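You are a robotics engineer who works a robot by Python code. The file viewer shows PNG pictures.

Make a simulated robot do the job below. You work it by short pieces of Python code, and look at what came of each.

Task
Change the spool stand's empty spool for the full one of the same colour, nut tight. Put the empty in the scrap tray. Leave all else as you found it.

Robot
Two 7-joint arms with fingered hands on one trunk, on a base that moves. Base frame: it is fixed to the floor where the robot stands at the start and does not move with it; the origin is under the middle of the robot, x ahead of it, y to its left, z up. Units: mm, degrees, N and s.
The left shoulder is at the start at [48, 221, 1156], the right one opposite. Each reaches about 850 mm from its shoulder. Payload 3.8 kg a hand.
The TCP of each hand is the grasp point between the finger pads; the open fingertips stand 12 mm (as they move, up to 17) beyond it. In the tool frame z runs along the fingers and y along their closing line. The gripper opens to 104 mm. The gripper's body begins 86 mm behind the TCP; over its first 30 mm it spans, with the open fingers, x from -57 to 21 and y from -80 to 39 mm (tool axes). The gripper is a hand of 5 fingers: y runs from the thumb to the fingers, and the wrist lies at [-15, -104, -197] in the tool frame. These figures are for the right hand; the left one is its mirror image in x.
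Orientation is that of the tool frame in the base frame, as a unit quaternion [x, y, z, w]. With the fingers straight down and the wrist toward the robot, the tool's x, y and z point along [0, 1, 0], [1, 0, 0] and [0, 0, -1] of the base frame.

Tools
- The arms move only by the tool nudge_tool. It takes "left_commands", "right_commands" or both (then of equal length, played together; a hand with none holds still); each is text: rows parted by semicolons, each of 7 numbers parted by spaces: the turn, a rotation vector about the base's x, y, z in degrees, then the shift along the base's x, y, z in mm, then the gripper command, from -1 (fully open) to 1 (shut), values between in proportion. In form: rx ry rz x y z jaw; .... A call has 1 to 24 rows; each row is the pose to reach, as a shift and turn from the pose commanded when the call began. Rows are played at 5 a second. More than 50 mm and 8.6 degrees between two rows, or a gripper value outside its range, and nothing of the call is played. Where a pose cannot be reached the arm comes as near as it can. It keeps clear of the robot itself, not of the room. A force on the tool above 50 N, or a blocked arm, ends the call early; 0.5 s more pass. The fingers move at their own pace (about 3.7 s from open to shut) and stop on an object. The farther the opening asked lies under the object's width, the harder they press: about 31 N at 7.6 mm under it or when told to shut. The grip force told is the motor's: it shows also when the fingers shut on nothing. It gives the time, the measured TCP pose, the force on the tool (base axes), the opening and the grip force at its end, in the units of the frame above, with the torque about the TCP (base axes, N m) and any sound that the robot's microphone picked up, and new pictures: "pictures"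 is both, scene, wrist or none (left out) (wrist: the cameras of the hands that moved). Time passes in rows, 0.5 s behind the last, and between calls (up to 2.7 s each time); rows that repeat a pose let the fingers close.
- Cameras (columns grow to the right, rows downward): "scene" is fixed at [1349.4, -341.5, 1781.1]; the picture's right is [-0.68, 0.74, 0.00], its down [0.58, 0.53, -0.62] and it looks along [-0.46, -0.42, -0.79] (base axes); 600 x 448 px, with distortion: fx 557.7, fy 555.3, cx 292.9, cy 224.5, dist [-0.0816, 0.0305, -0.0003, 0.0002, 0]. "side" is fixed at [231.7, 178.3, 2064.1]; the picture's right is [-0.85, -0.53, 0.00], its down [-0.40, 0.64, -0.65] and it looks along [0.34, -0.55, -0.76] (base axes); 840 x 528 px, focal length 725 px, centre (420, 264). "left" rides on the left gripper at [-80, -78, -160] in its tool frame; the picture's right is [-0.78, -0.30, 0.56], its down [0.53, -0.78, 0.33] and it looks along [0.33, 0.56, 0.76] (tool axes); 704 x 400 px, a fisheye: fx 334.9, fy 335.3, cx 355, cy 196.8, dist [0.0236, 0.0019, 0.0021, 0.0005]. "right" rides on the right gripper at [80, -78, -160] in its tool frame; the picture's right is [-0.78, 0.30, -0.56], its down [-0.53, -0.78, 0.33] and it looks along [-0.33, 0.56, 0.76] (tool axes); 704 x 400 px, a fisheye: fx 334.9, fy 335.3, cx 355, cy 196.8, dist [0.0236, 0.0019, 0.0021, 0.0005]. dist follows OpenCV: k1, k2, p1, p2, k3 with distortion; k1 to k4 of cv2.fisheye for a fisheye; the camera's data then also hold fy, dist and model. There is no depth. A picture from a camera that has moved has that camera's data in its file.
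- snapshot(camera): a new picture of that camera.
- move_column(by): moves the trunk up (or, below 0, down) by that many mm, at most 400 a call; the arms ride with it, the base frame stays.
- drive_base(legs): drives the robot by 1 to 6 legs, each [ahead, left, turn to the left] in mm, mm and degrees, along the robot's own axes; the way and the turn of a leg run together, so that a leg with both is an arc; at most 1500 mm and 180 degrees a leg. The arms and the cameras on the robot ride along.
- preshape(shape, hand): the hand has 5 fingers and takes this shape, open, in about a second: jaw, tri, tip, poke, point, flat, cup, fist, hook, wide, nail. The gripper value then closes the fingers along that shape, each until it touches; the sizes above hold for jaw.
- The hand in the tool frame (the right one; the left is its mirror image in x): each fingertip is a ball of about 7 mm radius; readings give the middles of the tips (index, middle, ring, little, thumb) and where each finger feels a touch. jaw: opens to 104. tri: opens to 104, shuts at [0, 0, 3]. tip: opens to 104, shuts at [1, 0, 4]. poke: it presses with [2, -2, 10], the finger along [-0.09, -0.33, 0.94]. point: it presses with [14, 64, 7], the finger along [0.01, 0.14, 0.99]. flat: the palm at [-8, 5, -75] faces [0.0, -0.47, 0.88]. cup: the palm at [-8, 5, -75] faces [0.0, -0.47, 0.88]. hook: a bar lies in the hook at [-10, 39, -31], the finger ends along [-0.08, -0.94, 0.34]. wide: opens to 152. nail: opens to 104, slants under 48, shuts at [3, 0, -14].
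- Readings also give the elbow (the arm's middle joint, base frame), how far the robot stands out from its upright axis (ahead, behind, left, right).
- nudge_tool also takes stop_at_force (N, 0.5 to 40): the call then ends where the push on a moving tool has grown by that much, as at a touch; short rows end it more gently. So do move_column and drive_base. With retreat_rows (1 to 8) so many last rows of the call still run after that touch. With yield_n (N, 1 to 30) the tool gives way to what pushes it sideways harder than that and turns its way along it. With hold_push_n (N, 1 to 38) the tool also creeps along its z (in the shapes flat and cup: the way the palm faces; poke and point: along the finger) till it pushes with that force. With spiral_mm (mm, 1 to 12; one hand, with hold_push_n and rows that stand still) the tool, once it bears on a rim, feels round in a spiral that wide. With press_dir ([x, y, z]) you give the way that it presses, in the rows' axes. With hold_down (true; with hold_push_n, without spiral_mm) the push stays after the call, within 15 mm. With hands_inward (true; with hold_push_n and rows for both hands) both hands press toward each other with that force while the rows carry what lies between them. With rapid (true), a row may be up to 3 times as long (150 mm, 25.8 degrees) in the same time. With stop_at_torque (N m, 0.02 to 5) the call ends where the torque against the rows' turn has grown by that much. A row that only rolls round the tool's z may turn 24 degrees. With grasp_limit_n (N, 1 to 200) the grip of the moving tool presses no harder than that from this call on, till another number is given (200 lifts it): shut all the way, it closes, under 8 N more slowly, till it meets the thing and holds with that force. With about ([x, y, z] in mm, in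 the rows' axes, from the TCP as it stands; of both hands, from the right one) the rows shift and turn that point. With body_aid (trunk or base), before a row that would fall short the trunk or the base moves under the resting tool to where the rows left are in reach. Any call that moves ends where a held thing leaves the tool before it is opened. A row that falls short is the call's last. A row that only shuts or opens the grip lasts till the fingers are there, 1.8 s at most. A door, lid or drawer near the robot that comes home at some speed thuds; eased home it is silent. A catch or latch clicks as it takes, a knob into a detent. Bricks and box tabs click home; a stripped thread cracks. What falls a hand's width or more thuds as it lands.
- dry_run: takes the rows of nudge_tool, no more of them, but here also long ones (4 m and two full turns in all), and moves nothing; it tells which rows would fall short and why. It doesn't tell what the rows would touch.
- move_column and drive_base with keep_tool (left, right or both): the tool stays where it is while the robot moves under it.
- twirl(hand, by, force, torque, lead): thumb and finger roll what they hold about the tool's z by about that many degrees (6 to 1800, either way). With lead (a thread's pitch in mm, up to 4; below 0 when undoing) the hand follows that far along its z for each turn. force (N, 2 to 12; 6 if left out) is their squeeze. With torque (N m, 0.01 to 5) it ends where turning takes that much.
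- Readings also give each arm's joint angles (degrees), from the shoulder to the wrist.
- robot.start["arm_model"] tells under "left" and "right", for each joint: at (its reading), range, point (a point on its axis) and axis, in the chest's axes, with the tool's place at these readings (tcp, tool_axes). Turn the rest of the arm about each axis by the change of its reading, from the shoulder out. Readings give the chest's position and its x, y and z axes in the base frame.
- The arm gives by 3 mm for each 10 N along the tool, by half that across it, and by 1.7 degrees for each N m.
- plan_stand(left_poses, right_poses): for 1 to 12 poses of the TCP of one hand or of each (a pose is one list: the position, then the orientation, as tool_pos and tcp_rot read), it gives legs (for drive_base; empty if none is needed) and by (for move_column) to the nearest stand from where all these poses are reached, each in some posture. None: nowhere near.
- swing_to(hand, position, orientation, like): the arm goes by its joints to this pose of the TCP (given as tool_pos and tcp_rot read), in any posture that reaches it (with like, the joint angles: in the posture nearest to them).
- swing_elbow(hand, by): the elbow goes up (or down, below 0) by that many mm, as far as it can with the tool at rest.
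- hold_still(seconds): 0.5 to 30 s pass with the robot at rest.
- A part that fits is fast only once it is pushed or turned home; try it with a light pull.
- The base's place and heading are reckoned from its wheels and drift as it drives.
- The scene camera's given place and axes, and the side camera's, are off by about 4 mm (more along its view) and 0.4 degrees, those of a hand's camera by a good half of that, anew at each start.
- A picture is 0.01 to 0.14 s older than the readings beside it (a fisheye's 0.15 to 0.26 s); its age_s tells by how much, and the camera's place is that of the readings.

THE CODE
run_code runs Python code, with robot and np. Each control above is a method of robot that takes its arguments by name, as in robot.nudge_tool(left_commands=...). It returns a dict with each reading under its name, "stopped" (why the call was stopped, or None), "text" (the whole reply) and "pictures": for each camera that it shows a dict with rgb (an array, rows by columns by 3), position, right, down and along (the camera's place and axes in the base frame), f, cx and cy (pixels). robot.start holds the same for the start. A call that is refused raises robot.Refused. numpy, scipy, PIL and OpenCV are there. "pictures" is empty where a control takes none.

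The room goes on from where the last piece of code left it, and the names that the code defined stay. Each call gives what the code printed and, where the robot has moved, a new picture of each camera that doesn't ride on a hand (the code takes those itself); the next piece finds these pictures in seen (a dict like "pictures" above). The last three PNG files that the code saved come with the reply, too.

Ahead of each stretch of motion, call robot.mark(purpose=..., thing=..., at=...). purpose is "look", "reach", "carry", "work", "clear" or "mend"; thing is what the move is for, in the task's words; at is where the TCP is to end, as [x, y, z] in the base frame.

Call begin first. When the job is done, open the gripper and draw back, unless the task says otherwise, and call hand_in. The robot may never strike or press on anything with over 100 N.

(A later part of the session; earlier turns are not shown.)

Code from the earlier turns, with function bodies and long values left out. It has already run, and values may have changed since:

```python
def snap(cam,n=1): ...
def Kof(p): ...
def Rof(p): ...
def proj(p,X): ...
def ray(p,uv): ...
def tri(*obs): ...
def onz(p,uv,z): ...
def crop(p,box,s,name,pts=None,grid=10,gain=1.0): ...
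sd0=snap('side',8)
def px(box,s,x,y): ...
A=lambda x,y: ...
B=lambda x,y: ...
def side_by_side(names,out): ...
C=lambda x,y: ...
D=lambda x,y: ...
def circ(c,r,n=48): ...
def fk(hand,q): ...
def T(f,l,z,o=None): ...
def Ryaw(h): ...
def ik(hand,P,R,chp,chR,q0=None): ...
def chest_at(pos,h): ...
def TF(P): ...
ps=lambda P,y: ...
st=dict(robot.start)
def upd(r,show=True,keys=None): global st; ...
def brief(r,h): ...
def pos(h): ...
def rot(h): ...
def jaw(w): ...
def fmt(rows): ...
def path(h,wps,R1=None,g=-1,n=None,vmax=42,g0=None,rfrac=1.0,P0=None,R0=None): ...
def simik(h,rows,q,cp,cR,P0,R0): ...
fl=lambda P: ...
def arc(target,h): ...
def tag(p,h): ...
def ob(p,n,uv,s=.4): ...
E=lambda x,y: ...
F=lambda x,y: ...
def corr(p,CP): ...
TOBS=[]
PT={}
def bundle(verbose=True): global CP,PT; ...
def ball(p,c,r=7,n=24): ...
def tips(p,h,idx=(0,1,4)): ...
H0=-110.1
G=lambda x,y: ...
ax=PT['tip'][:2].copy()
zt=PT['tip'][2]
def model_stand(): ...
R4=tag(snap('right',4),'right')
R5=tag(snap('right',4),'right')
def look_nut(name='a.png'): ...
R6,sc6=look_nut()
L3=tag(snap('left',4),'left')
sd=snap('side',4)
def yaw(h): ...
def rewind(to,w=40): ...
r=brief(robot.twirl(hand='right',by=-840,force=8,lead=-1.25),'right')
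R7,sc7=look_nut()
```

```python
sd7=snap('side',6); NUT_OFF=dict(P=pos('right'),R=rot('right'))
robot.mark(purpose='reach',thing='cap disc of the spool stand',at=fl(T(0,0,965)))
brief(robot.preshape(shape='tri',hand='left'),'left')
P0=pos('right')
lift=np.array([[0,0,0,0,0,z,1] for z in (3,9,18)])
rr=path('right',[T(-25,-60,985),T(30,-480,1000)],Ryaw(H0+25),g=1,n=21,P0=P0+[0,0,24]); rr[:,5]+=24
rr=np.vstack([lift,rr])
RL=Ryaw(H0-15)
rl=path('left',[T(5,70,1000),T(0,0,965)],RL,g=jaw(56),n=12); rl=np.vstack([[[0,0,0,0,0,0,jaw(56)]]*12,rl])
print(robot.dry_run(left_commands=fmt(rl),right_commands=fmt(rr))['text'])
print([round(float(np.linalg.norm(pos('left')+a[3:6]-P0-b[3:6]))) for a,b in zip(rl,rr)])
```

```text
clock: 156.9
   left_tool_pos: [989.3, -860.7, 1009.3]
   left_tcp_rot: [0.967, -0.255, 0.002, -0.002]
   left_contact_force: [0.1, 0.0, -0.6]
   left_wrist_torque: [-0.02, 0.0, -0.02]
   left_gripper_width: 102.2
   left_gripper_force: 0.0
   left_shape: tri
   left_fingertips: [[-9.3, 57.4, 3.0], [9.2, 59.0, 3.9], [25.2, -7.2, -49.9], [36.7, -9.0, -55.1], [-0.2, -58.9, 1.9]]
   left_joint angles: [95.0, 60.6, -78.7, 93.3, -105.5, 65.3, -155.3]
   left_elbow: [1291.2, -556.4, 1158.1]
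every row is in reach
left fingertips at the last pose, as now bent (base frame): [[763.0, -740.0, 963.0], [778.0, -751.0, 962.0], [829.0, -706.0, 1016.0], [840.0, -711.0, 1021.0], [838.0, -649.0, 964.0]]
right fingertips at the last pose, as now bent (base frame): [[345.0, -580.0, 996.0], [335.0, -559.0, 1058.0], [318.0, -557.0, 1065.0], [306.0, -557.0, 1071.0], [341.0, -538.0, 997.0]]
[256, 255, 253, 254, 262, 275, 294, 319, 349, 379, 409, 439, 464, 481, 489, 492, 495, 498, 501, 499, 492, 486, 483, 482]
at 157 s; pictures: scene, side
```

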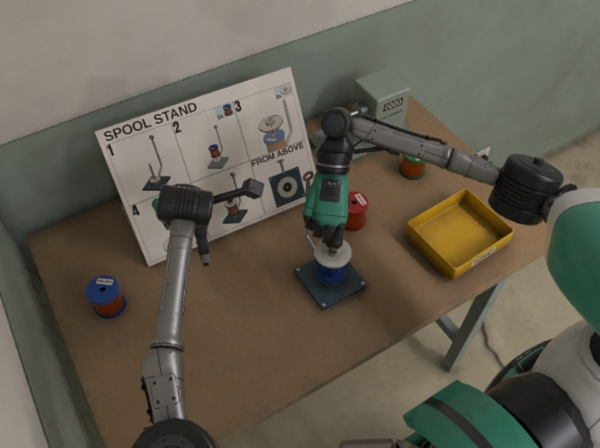

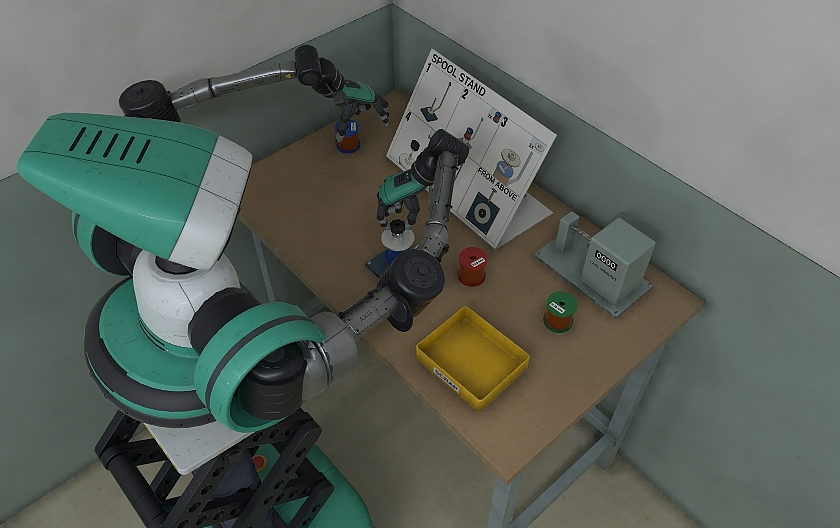

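```python
robot.mark(purpose='carry',thing='nut',at=fl(T(30,-480,1000)))
r=upd(robot.nudge_tool(left_commands=fmt(rl),right_commands=fmt(rr),grasp_limit_n=8))
L4=tag(snap('left',6),'left'); q=corr(L4,CP); print(L4['R'].T@(L4['position']-L4['P']))
R8=tag(snap('right',4),'right')
crop(L4,(300,180,540,390),5,'a.png',pts=proj(q,np.vstack([circ([*ax,zt],3,10),circ([*ax,zt-14],13,24),circ([*ax,zt-33],36)]+[PT[k] for k in('s1','s2','s3','s4')]+[tips(q,'left')])),gain=1.6,grid=20)
crop(R8,(260,190,410,350),6,'b.png',gain=1.8,grid=20)
```

```text
clock: 162.3
left_tool_pos: [803.7, -697.4, 964.1]
left_tcp_rot: [0.954, -0.3, 0.0, 0.001]
left_contact_force: [0.0, -0.5, 0.3]
left_wrist_torque: [-0.04, -0.01, 0.0]
left_gripper_width: 55.4
left_gripper_force: 0.2
left_shape: tri
left_fingertips: [[-8.4, 35.3, 4.4], [9.0, 35.2, 3.3], [25.4, -7.0, -53.8], [38.2, -8.0, -62.4], [-0.6, -36.1, 3.4]]
left_joint angles: [93.0, 41.8, -84.3, 113.6, -123.5, 73.8, -120.1]
left_elbow: [1204.7, -596.6, 1141.9]
right_tool_pos: [341.8, -561.7, 999.4]
right_tcp_rot: [0.999, 0.043, 0.0, 0.0]
right_contact_force: [0.6, 1.1, -0.4]
right_wrist_torque: [0.01, -0.01, -0.01]
right_gripper_width: 24.5
right_gripper_force: 8.1
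right_shape: tip
right_fingertips: [[-0.3, 18.9, 3.7], [-7.7, -2.1, -57.4], [-25.3, -5.4, -64.5], [-37.1, -6.5, -71.0], [-0.6, -21.9, 2.6]]
right_touch: [[0.9, 14.7, 4.3], -, -, -, [0.3, -15.6, 3.7]]
right_joint angles: [68.8, 78.5, -50.2, 88.9, 95.1, -66.0, -17.9]
right_elbow: [415.7, -147.4, 1133.9]
left joints allow a turn about the tool's z of: [30.0, -320.0]
right joints allow a turn about the tool's z of: [180.0, -80.0]
trunk travel left (down, up): [-235.0, 222.0]
robot x, y, heading: [926.9, -199.6, -109.8]
stands out: [590.0, 376.0, 457.0, 561.0]
chest position: [925.4, -204.4, 1161.6]
chest axes: [[-0.3333, -0.9337, -0.1307], [0.9418, -0.3362, 0.0], [-0.0439, -0.1231, 0.9914]]
[ -80.82  -78.58 -160.8 ]
at 162 s; pictures: scene, side, a.png, b.png
```

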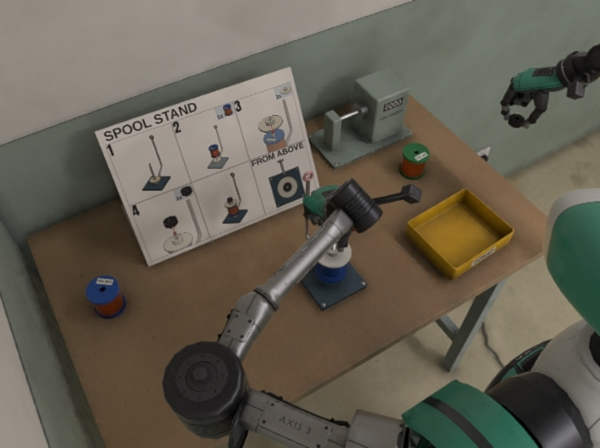

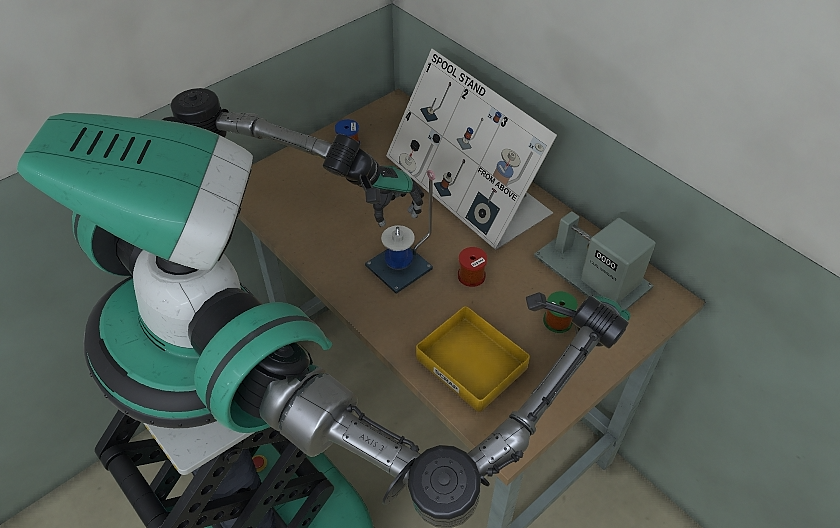

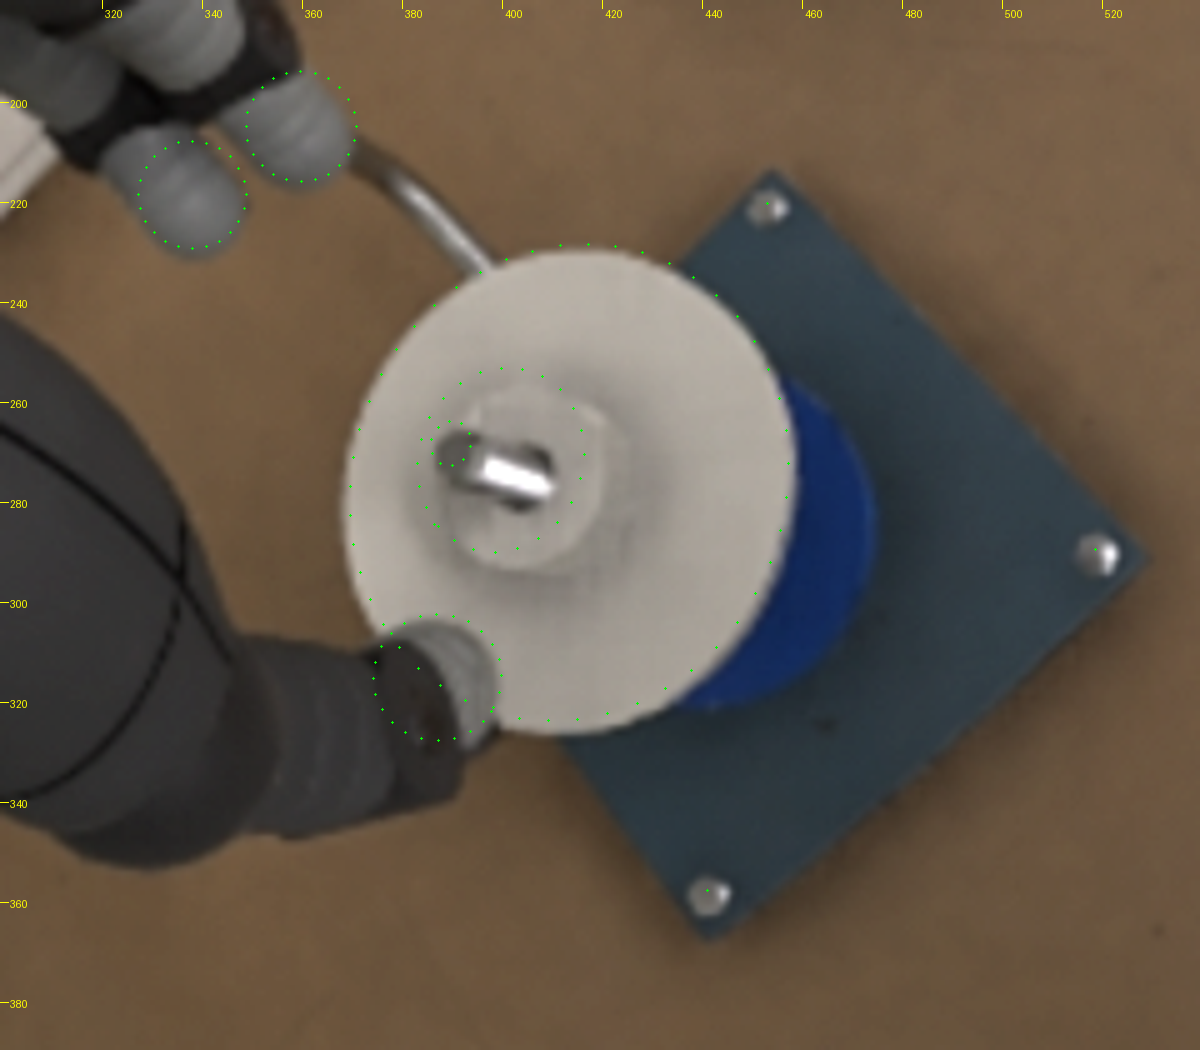

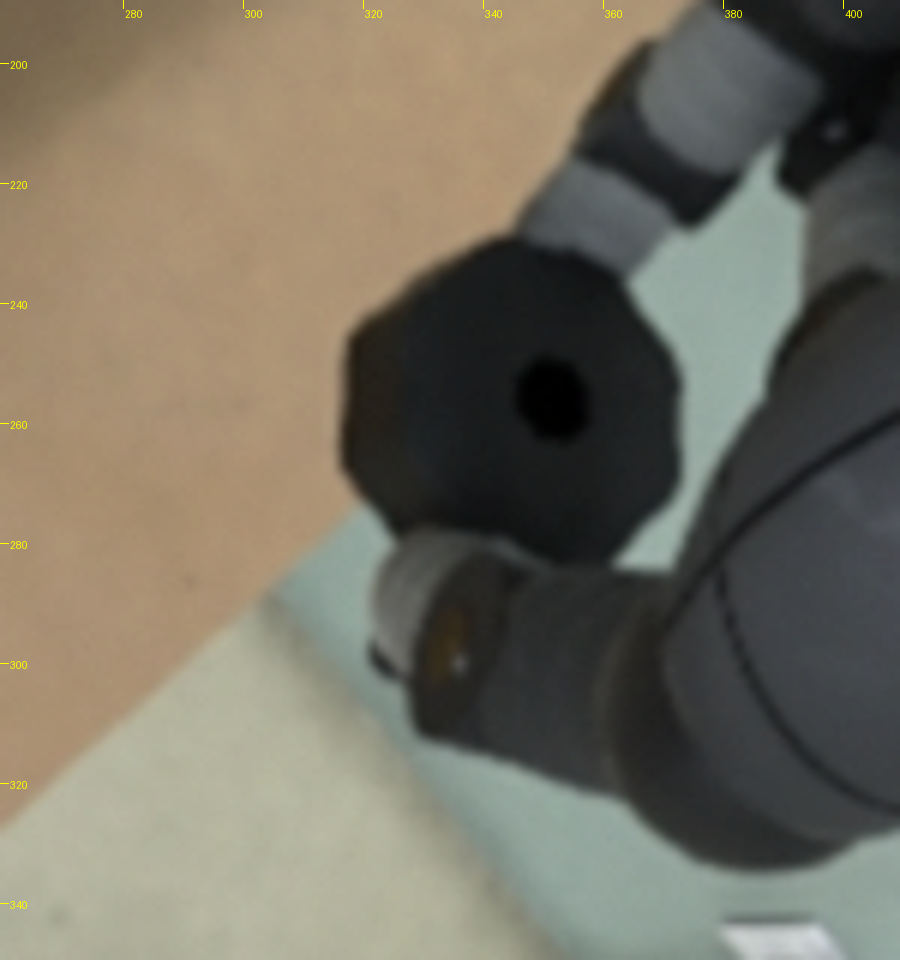

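```python
Hh=lambda x,y:px((300,180),5,x,y)
ob(L4,'tip',Hh(455,453));ob(L4,'s3',Hh(767,208));ob(L4,'s2',Hh(1097,555));ob(L4,'s1',Hh(708,895))
ft=st['left_fingertips']
TOBS+= [(L4,ft[0],Hh(300,135),1.),(L4,ft[1],Hh(193,204),1.),(L4,ft[4],Hh(434,685),1.)]
bundle(False); print(PT['tip'],CP); ax=PT['tip'][:2].copy(); zt=PT['tip'][2]
sd8=snap('side',8); sd8['hand']='side'
M=np.vstack([circ([*ax,zt],3,10),circ([*ax,914],12,24),circ([*ax,914],4.5,12),circ([*ax,900],12,24),circ([*ax,899],36.5)])
crop(L4,(355,220,475,335),8,'a.png',pts=proj(corr(L4,CP),M),gain=1.6)
crop(sd8,(375,212,420,262),19,'b.png',pts=proj(corr(sd8,CP),M),gain=1.3)
side_by_side(['a.png','b.png'],'a.png')
```

```text
[ 804.09 -696.45  931.46] {'scene': array([-0.15, -0.21, -0.36,  0.1 , -0.32,  0.04]), 'side': array([ 0.15,  0.21, -0.5 ,  0.05, -0.07,  0.01]), 'left': array([ 0.25,  1.21, -0.21, -0.02,  0.11,  0.28]), 'right': array([-0.28, -0.72, -0.82, -0.11,  0.03,  0.02]), 'odo': array([-39.65,   9.16,  -3.56])}
at 162 s; pictures: a.png
```

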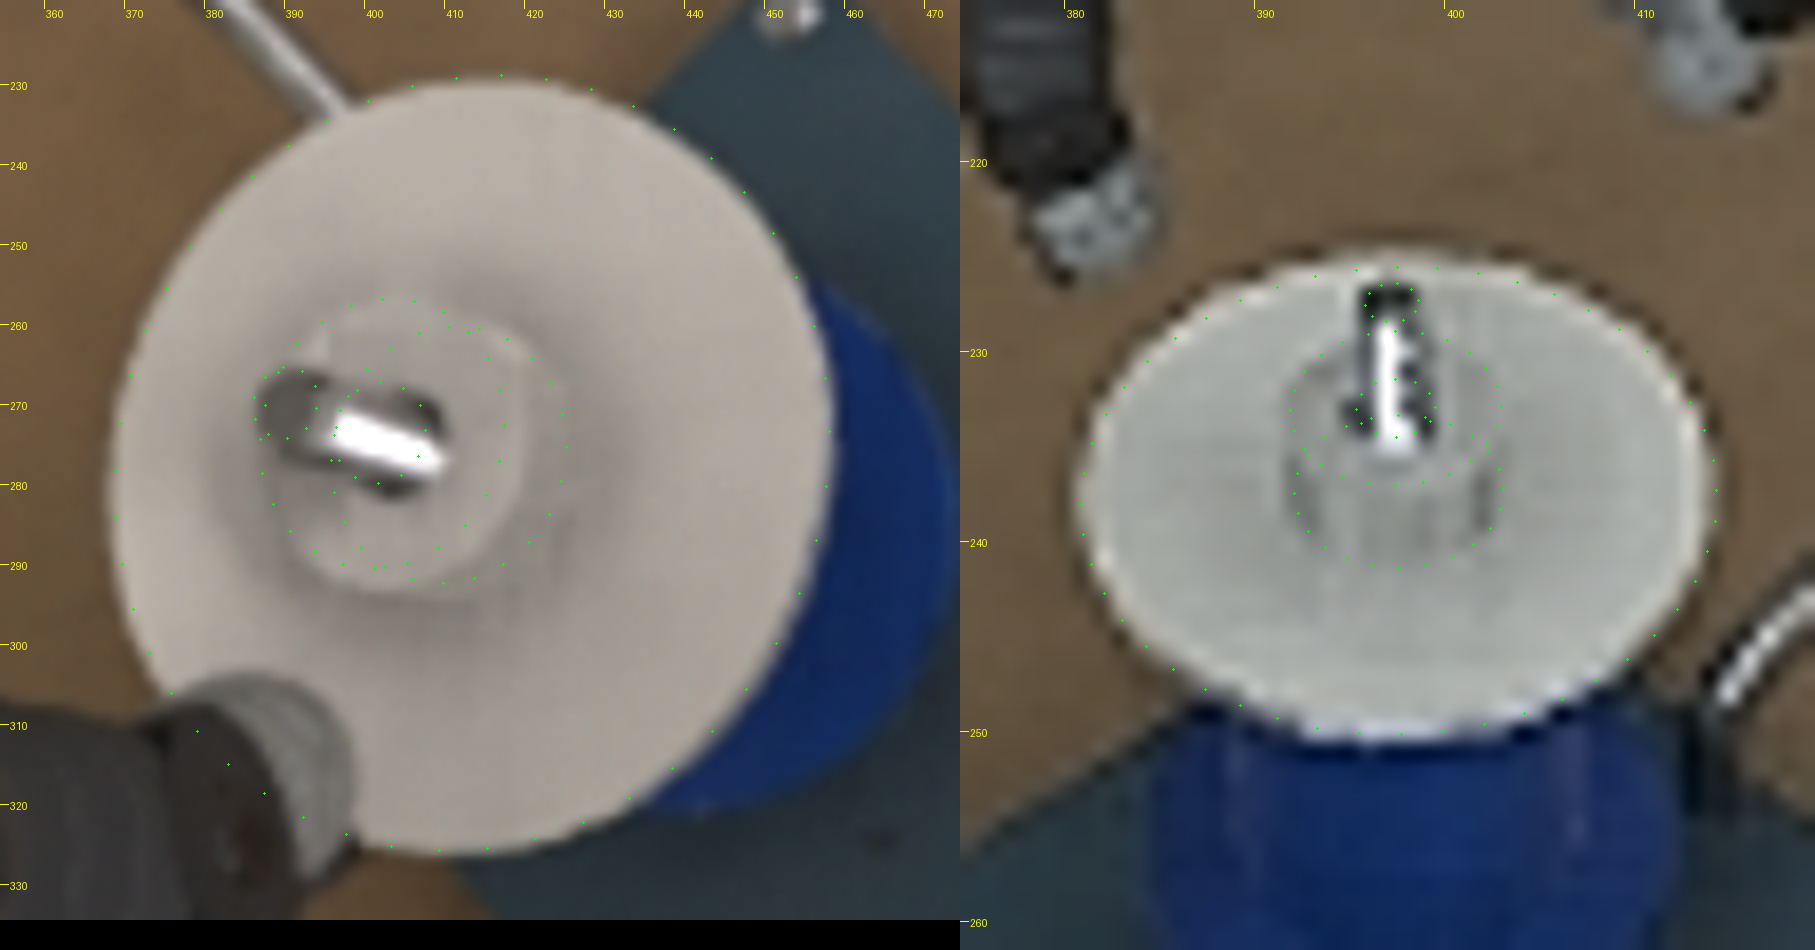

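```python
tgt=np.array([*ax,912.5])-RL.apply([0,.6,0])
robot.mark(purpose='reach',thing='cap disc of the spool stand',at=fl(tgt))
rows=path('left',[tgt],None,g=jaw(38),n=6)
rows=np.vstack([rows,[*rows[-1,:6],1]])
r=brief(robot.nudge_tool(left_commands=fmt(rows),grasp_limit_n=10),'left')
L5=tag(snap('left',4),'left'); q=corr(L5,CP); print(L5['position'],L5['R'].T@(L5['position']-L5['P']))
def look_left(name='a.png',box=(290,180,490,360),sbox=(360,180,440,280),pts=None):
    L=tag(snap('left',4),'left'); sd=snap('side',6); sd['hand']='side'
    crop(L,box,900/(box[3]-box[1]),name,gain=1.6,grid=20,pts=None if pts is None else proj(corr(L,CP),pts))
    crop(sd,sbox,900/(sbox[3]-sbox[1]),'_b.png',gain=1.4,pts=None if pts is None else proj(corr(sd,CP),pts))
    side_by_side([name,'_b.png'],name); return L,sd
L5,sd9=look_left()
```

```text
clock: 165.6 | left joints allow a turn about the tool's z of: [30.0, -320.0]
   left_tool_pos: [804.6, -696.5, 913.7]
   left_tcp_rot: [0.954, -0.3, 0.0, 0.001]
   left_contact_force: [0.6, -0.7, 0.1]
   left_wrist_torque: [0.01, 0.01, -0.01]
   left_gripper_width: 18.0
   left_gripper_force: 10.3
   left_shape: tri
   left_fingertips: [[-9.3, 15.2, 3.9], [9.5, 14.6, 3.8], [25.0, -6.9, -61.8], [35.4, -7.5, -67.3], [0.0, -17.3, 3.3]]
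   left_touch: [[-6.7, 10.5, 3.8], [6.1, 10.6, 4.5], -, -, [-1.4, -12.4, 1.9]]
   left_joint angles: [88.2, 42.0, -87.7, 113.4, -130.2, 69.6, -117.7]
   left_elbow: [1206.9, -595.3, 1121.2]
[ 783.4 -585.6 1073.6] [ -80.76  -78.5  -160.1 ]
at 166 s; pictures: scene, side, a.png
```

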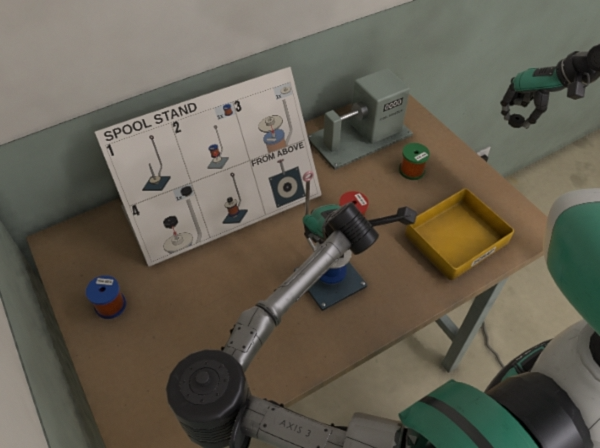

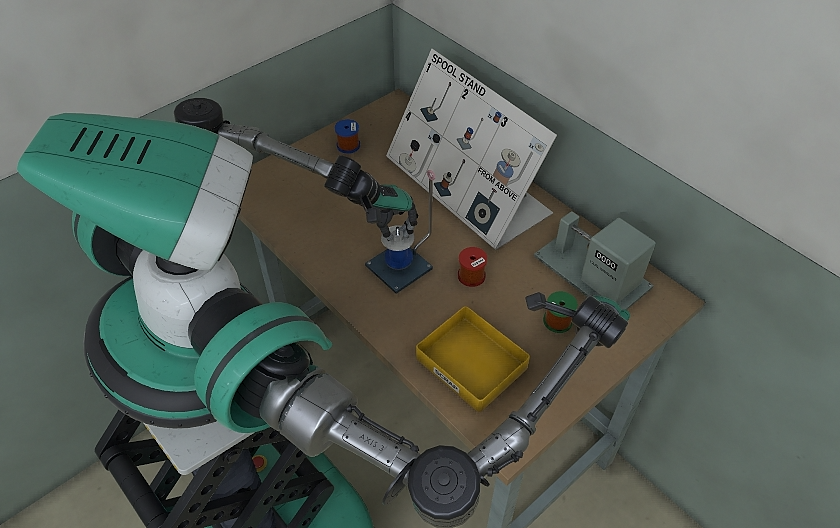

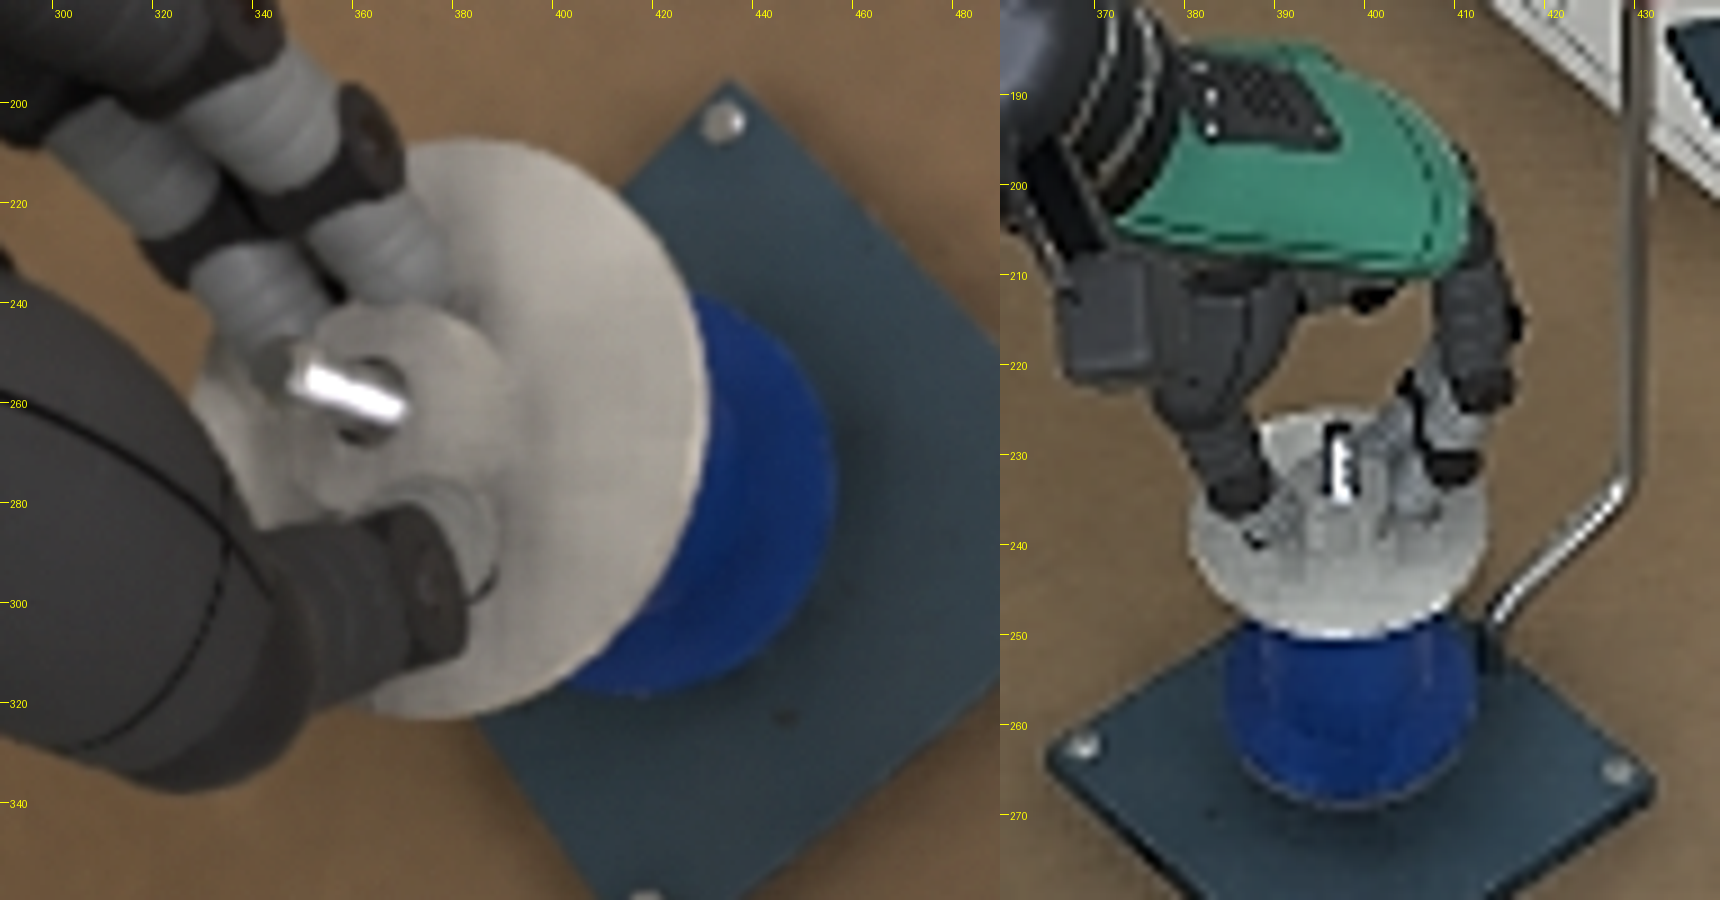

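```python
CAP_ON=dict(P=pos('left'),cam=L5['position'].copy())
P0=pos('left'); CT=T(50,150,828)
lift=np.array([[0,0,0,0,0,z,1] for z in (3,9,18,30,44)])
rows=path('left',[T(8,35,972),T(45,135,915),CT+[0,0,25],CT],None,g=1,n=13,P0=P0+[0,0,50]); rows[:,5]+=50
rows=np.vstack([lift,rows])
def chest(): return np.array(st['chest position']),np.array(st['chest axes']).T
def elbows(h,rows):
    o=simik(h,rows,st[h+'_joint angles'],*chest(),pos(h),rot(h))
    print('max elbow l',max(TF(p[3])[1] for q,p in o),'last',o[-1][0].round(0),TF(o[-1][1][3]).round(0))
elbows('left',rows); print(robot.dry_run(left_commands=fmt(rows))['text'])
robot.mark(purpose='carry',thing='cap disc of the spool stand',at=fl(T(50,150,818)))
r=brief(robot.nudge_tool(left_commands=fmt(rows)),'left')
L6,sd10=look_left(sbox=(320,160,400,260))
```

```text
max elbow l 402.0895398755503 last [  80.   57.  -90.  101. -127.   47. -138.] [-293.  397. 1101.]
every row is in reach
left fingertips at the last pose, as now bent (base frame): [[912.0, -802.0, 825.0], [927.0, -812.0, 825.0], [952.0, -802.0, 890.0], [962.0, -809.0, 896.0], [938.0, -780.0, 826.0]]
clock: 169.8 | left joints allow a turn about the tool's z of: [20.0, -170.0]
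   left_tool_pos: [927.8, -794.6, 827.9]
   left_tcp_rot: [0.954, -0.3, 0.0, 0.001]
   left_contact_force: [-0.2, 0.5, -0.7]
   left_wrist_torque: [0.0, -0.02, 0.02]
   left_gripper_width: 17.2
   left_gripper_force: 10.4
   left_shape: tri
   left_fingertips: [[-9.3, 15.2, 3.9], [9.5, 14.6, 3.8], [24.6, -5.3, -65.3], [36.5, -6.5, -70.6], [-1.9, -17.8, 3.4]]
   left_touch: [[-7.0, 10.8, 4.1], [6.4, 9.8, 4.0], -, -, [-1.0, -13.0, 3.2]]
   left_joint angles: [79.1, 57.1, -89.0, 101.4, -127.3, 47.5, -137.9]
   left_elbow: [1276.5, -556.4, 1102.6]
at 170 s; pictures: scene, side, a.png
```

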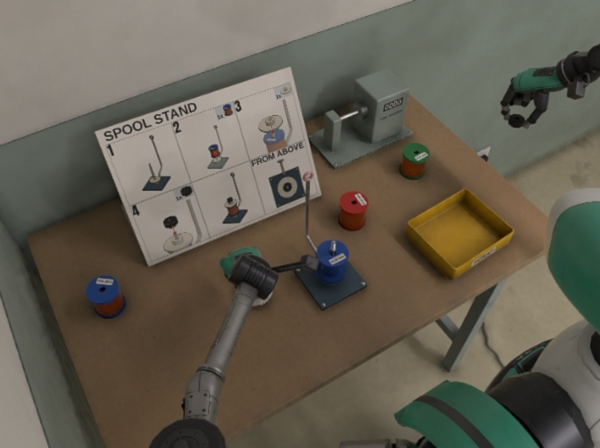

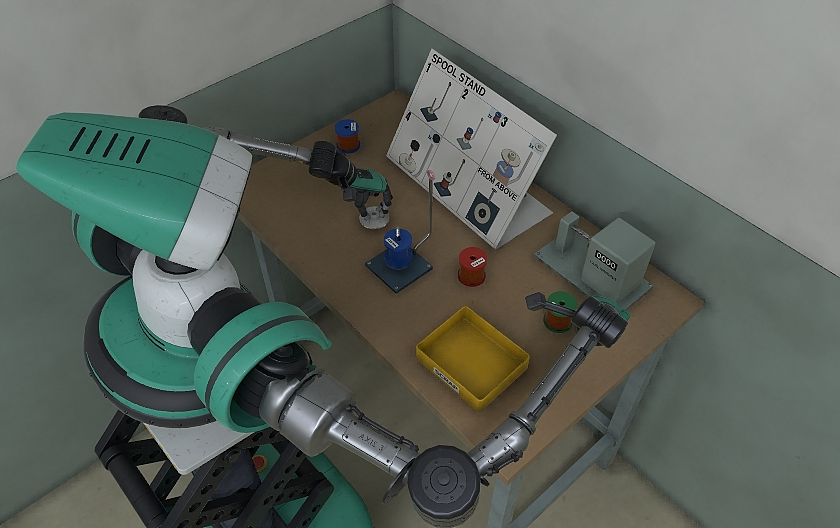

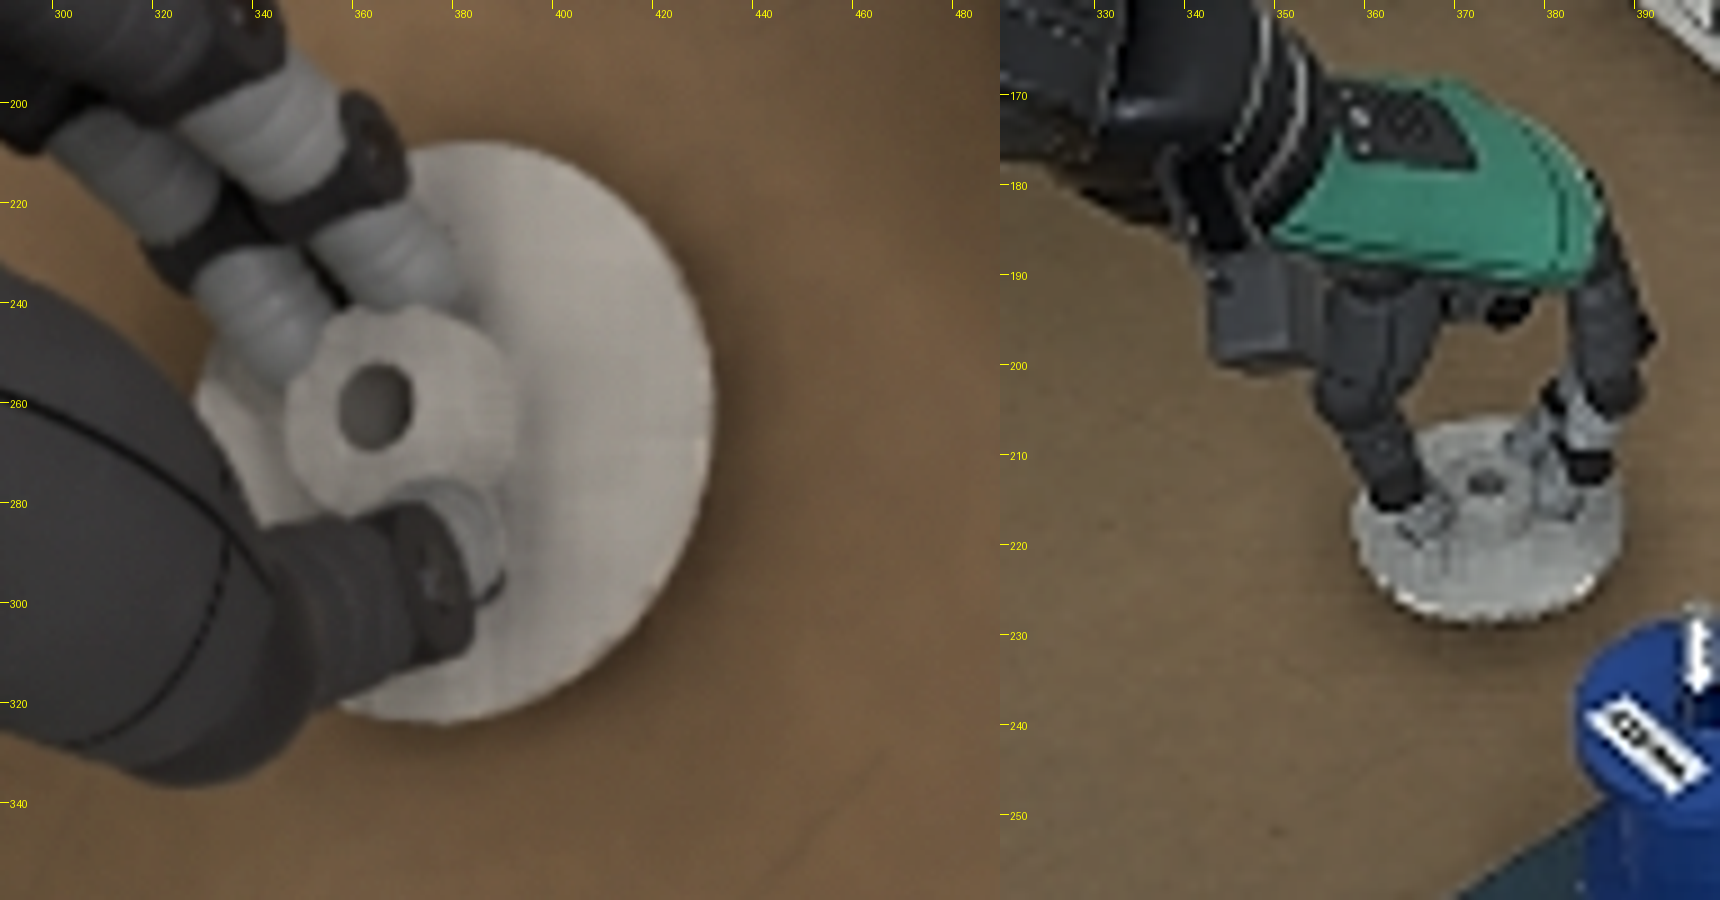

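```python
rows=[[0,0,0,0,0,-z,1] for z in np.arange(2.5,18,2)]
r=brief(robot.nudge_tool(left_commands=fmt(rows),stop_at_force=2.5),'left')
L7,sd11=look_left(sbox=(340,180,430,280)); print(L7['position'])
sc11=snap('scene',6); sc11['hand']='scene'
M=np.vstack([circ([*ax,895],31.5),circ([*ax,832],31.5),circ([*ax,836],19,24),circ([*ax,895],5.5,10)])
crop(sc11,(305,230,360,295),14,'b.png',pts=proj(corr(sc11,CP),M),gain=1.6)
crop(sd11,(375,220,422,275),16.5,'c.png',pts=proj(corr(sd11,CP),M),gain=1.6)
side_by_side(['b.png','c.png'],'b.png')
```

```text
clock: 171.8 | left joints allow a turn about the tool's z of: [20.0, -160.0] | stopped in row 8 (left hand): the force on the tool changed by as much as was asked; the commanded pose now lies on the row's line, as far along as the tool got
   left_tool_pos: [926.9, -794.4, 817.2]
   left_tcp_rot: [0.954, -0.3, 0.0, 0.001]
   left_contact_force: [0.1, -0.8, 1.4]
   left_wrist_torque: [0.01, 0.01, -0.01]
   left_gripper_width: 17.2
   left_gripper_force: 10.3
   left_shape: tri
   left_fingertips: [[-9.3, 15.2, 3.9], [8.5, 14.6, 4.2], [24.6, -5.3, -65.3], [36.5, -6.5, -70.6], [-1.9, -17.8, 3.4]]
   left_touch: [[-7.2, 9.6, 4.2], [6.5, 10.0, 3.8], -, -, [-1.4, -14.3, 3.5]]
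   left_joint angles: [78.0, 56.5, -89.3, 100.4, -128.4, 46.4, -137.4]
   left_elbow: [1276.8, -556.0, 1098.2]
[ 907.2 -684.6  977.4]
at 172 s; pictures: scene, side, a.png, b.png
```

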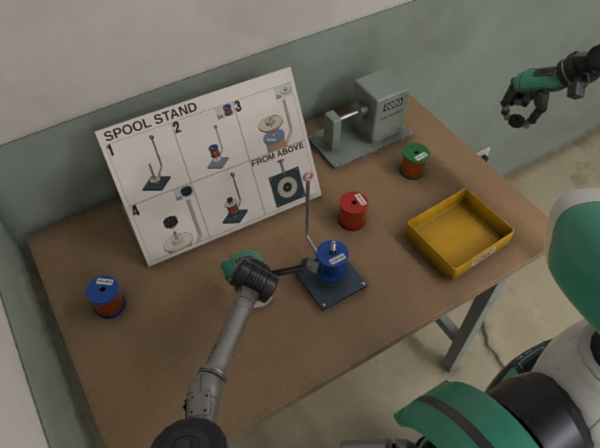

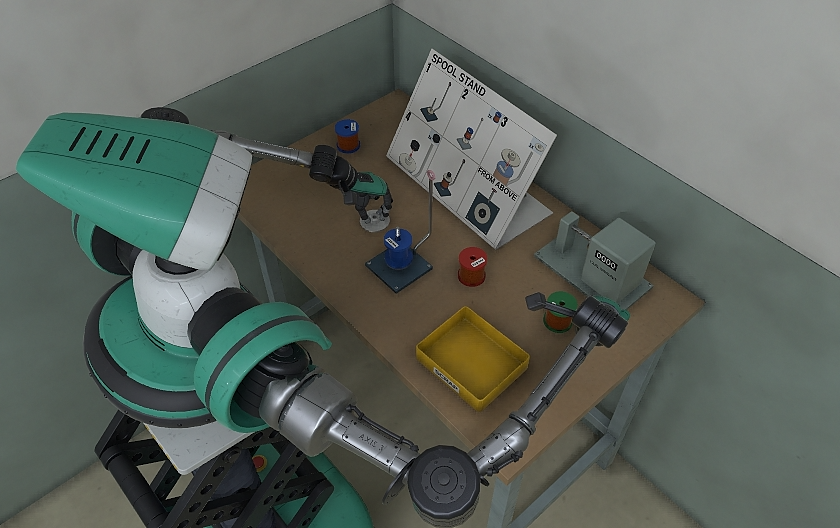

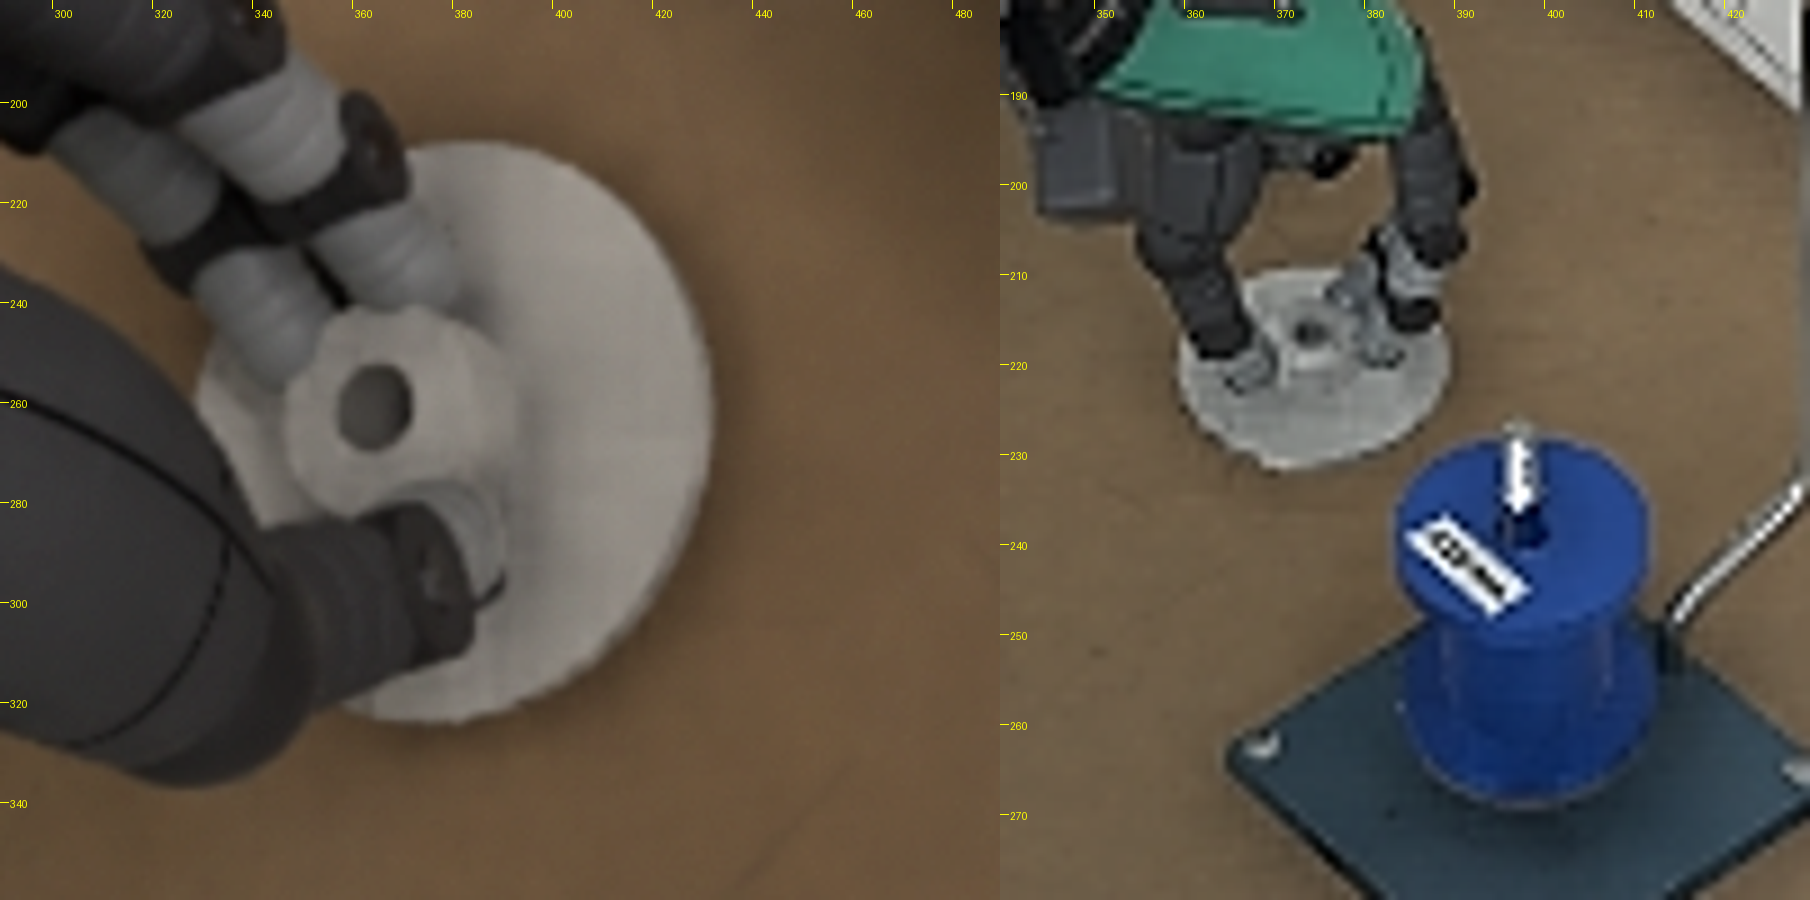

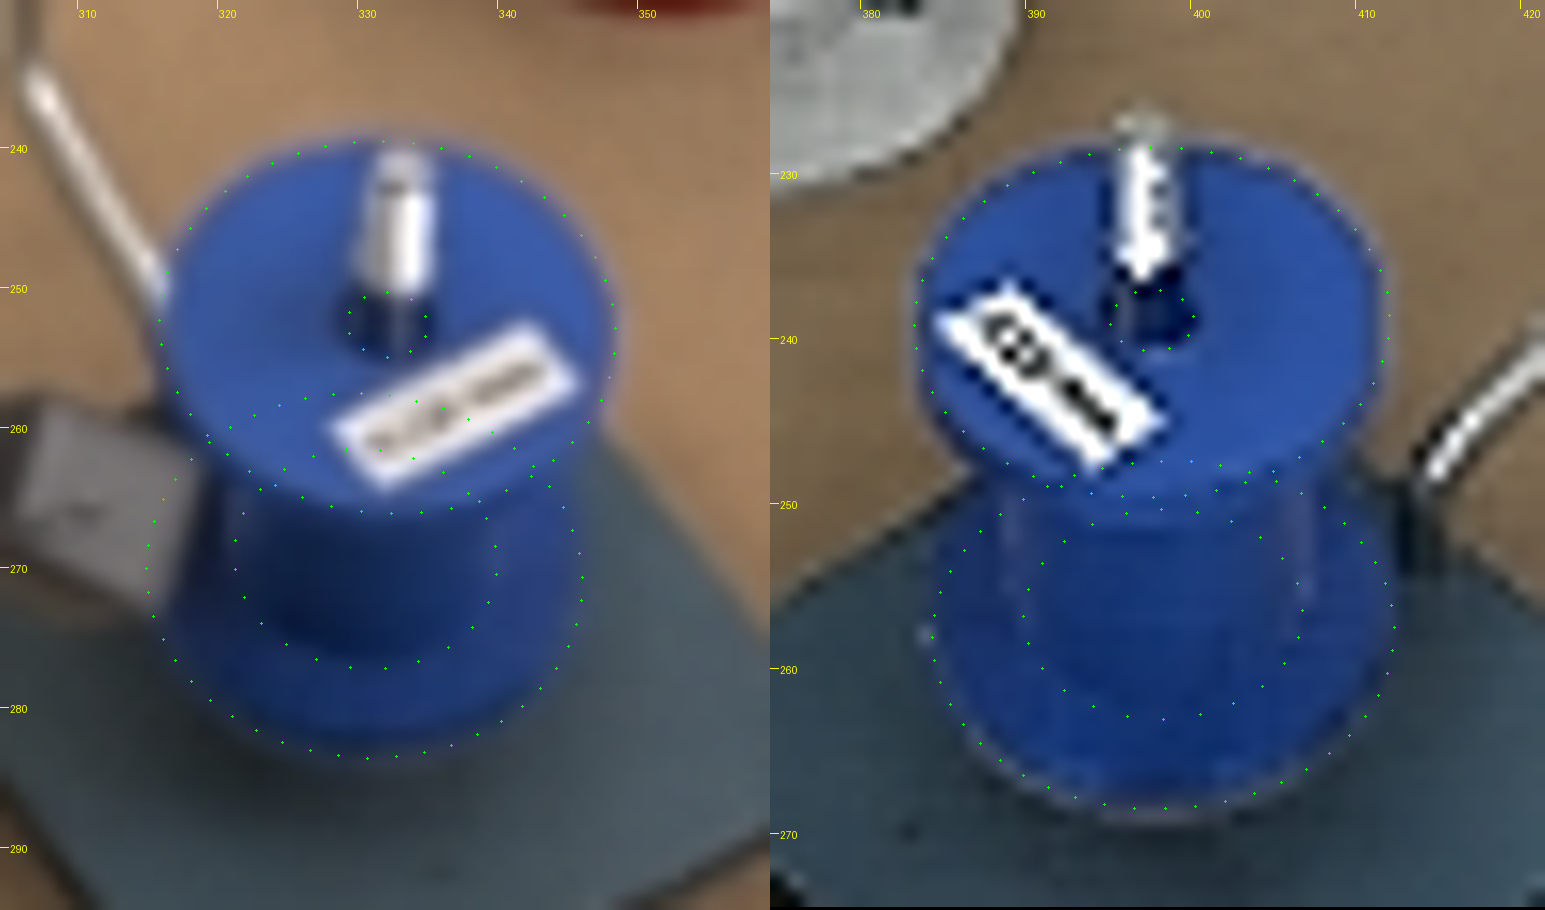

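```python
CAP_TAB=dict(P=pos('left'),cam=L7['position'].copy())
P0=pos('left'); tgt=np.array([*ax,888.])-RL.apply([0,.2,0])
rows=path('left',[P0+[0,0,30],T(38,115,925),T(4,12,950),tgt+[0,0,35],tgt],None,g=jaw(84),n=16)
rows=np.vstack([[0,0,0,0,0,0,jaw(34)],rows])
robot.mark(purpose='reach',thing='empty spool',at=fl(tgt))
r=brief(robot.nudge_tool(left_commands=fmt(rows)),'left')
L8,sd12=look_left(box=(290,150,500,380),pts=np.vstack([circ([*ax,895.5],31.5),circ([*ax,zt],3,8)])); print(L8['position'])
```

```text
clock: 176.5 | left joints allow a turn about the tool's z of: [30.0, -310.0]
   left_tool_pos: [804.9, -697.6, 887.6]
   left_tcp_rot: [0.954, -0.3, 0.0, 0.001]
   left_contact_force: [-0.7, 0.0, 0.7]
   left_wrist_torque: [-0.03, 0.0, 0.04]
   left_gripper_width: 85.9
   left_gripper_force: 0.0
   left_shape: tri
   left_fingertips: [[-8.2, 48.8, 4.7], [8.2, 49.4, 4.1], [25.0, -8.0, -54.8], [37.0, -8.2, -61.5], [0.2, -50.6, 3.2]]
   left_joint angles: [84.7, 41.5, -88.4, 112.2, -133.9, 67.8, -117.1]
   left_elbow: [1204.2, -592.4, 1105.7]
[ 783.8 -585.8 1048.6]
at 177 s; pictures: scene, side, a.png
```

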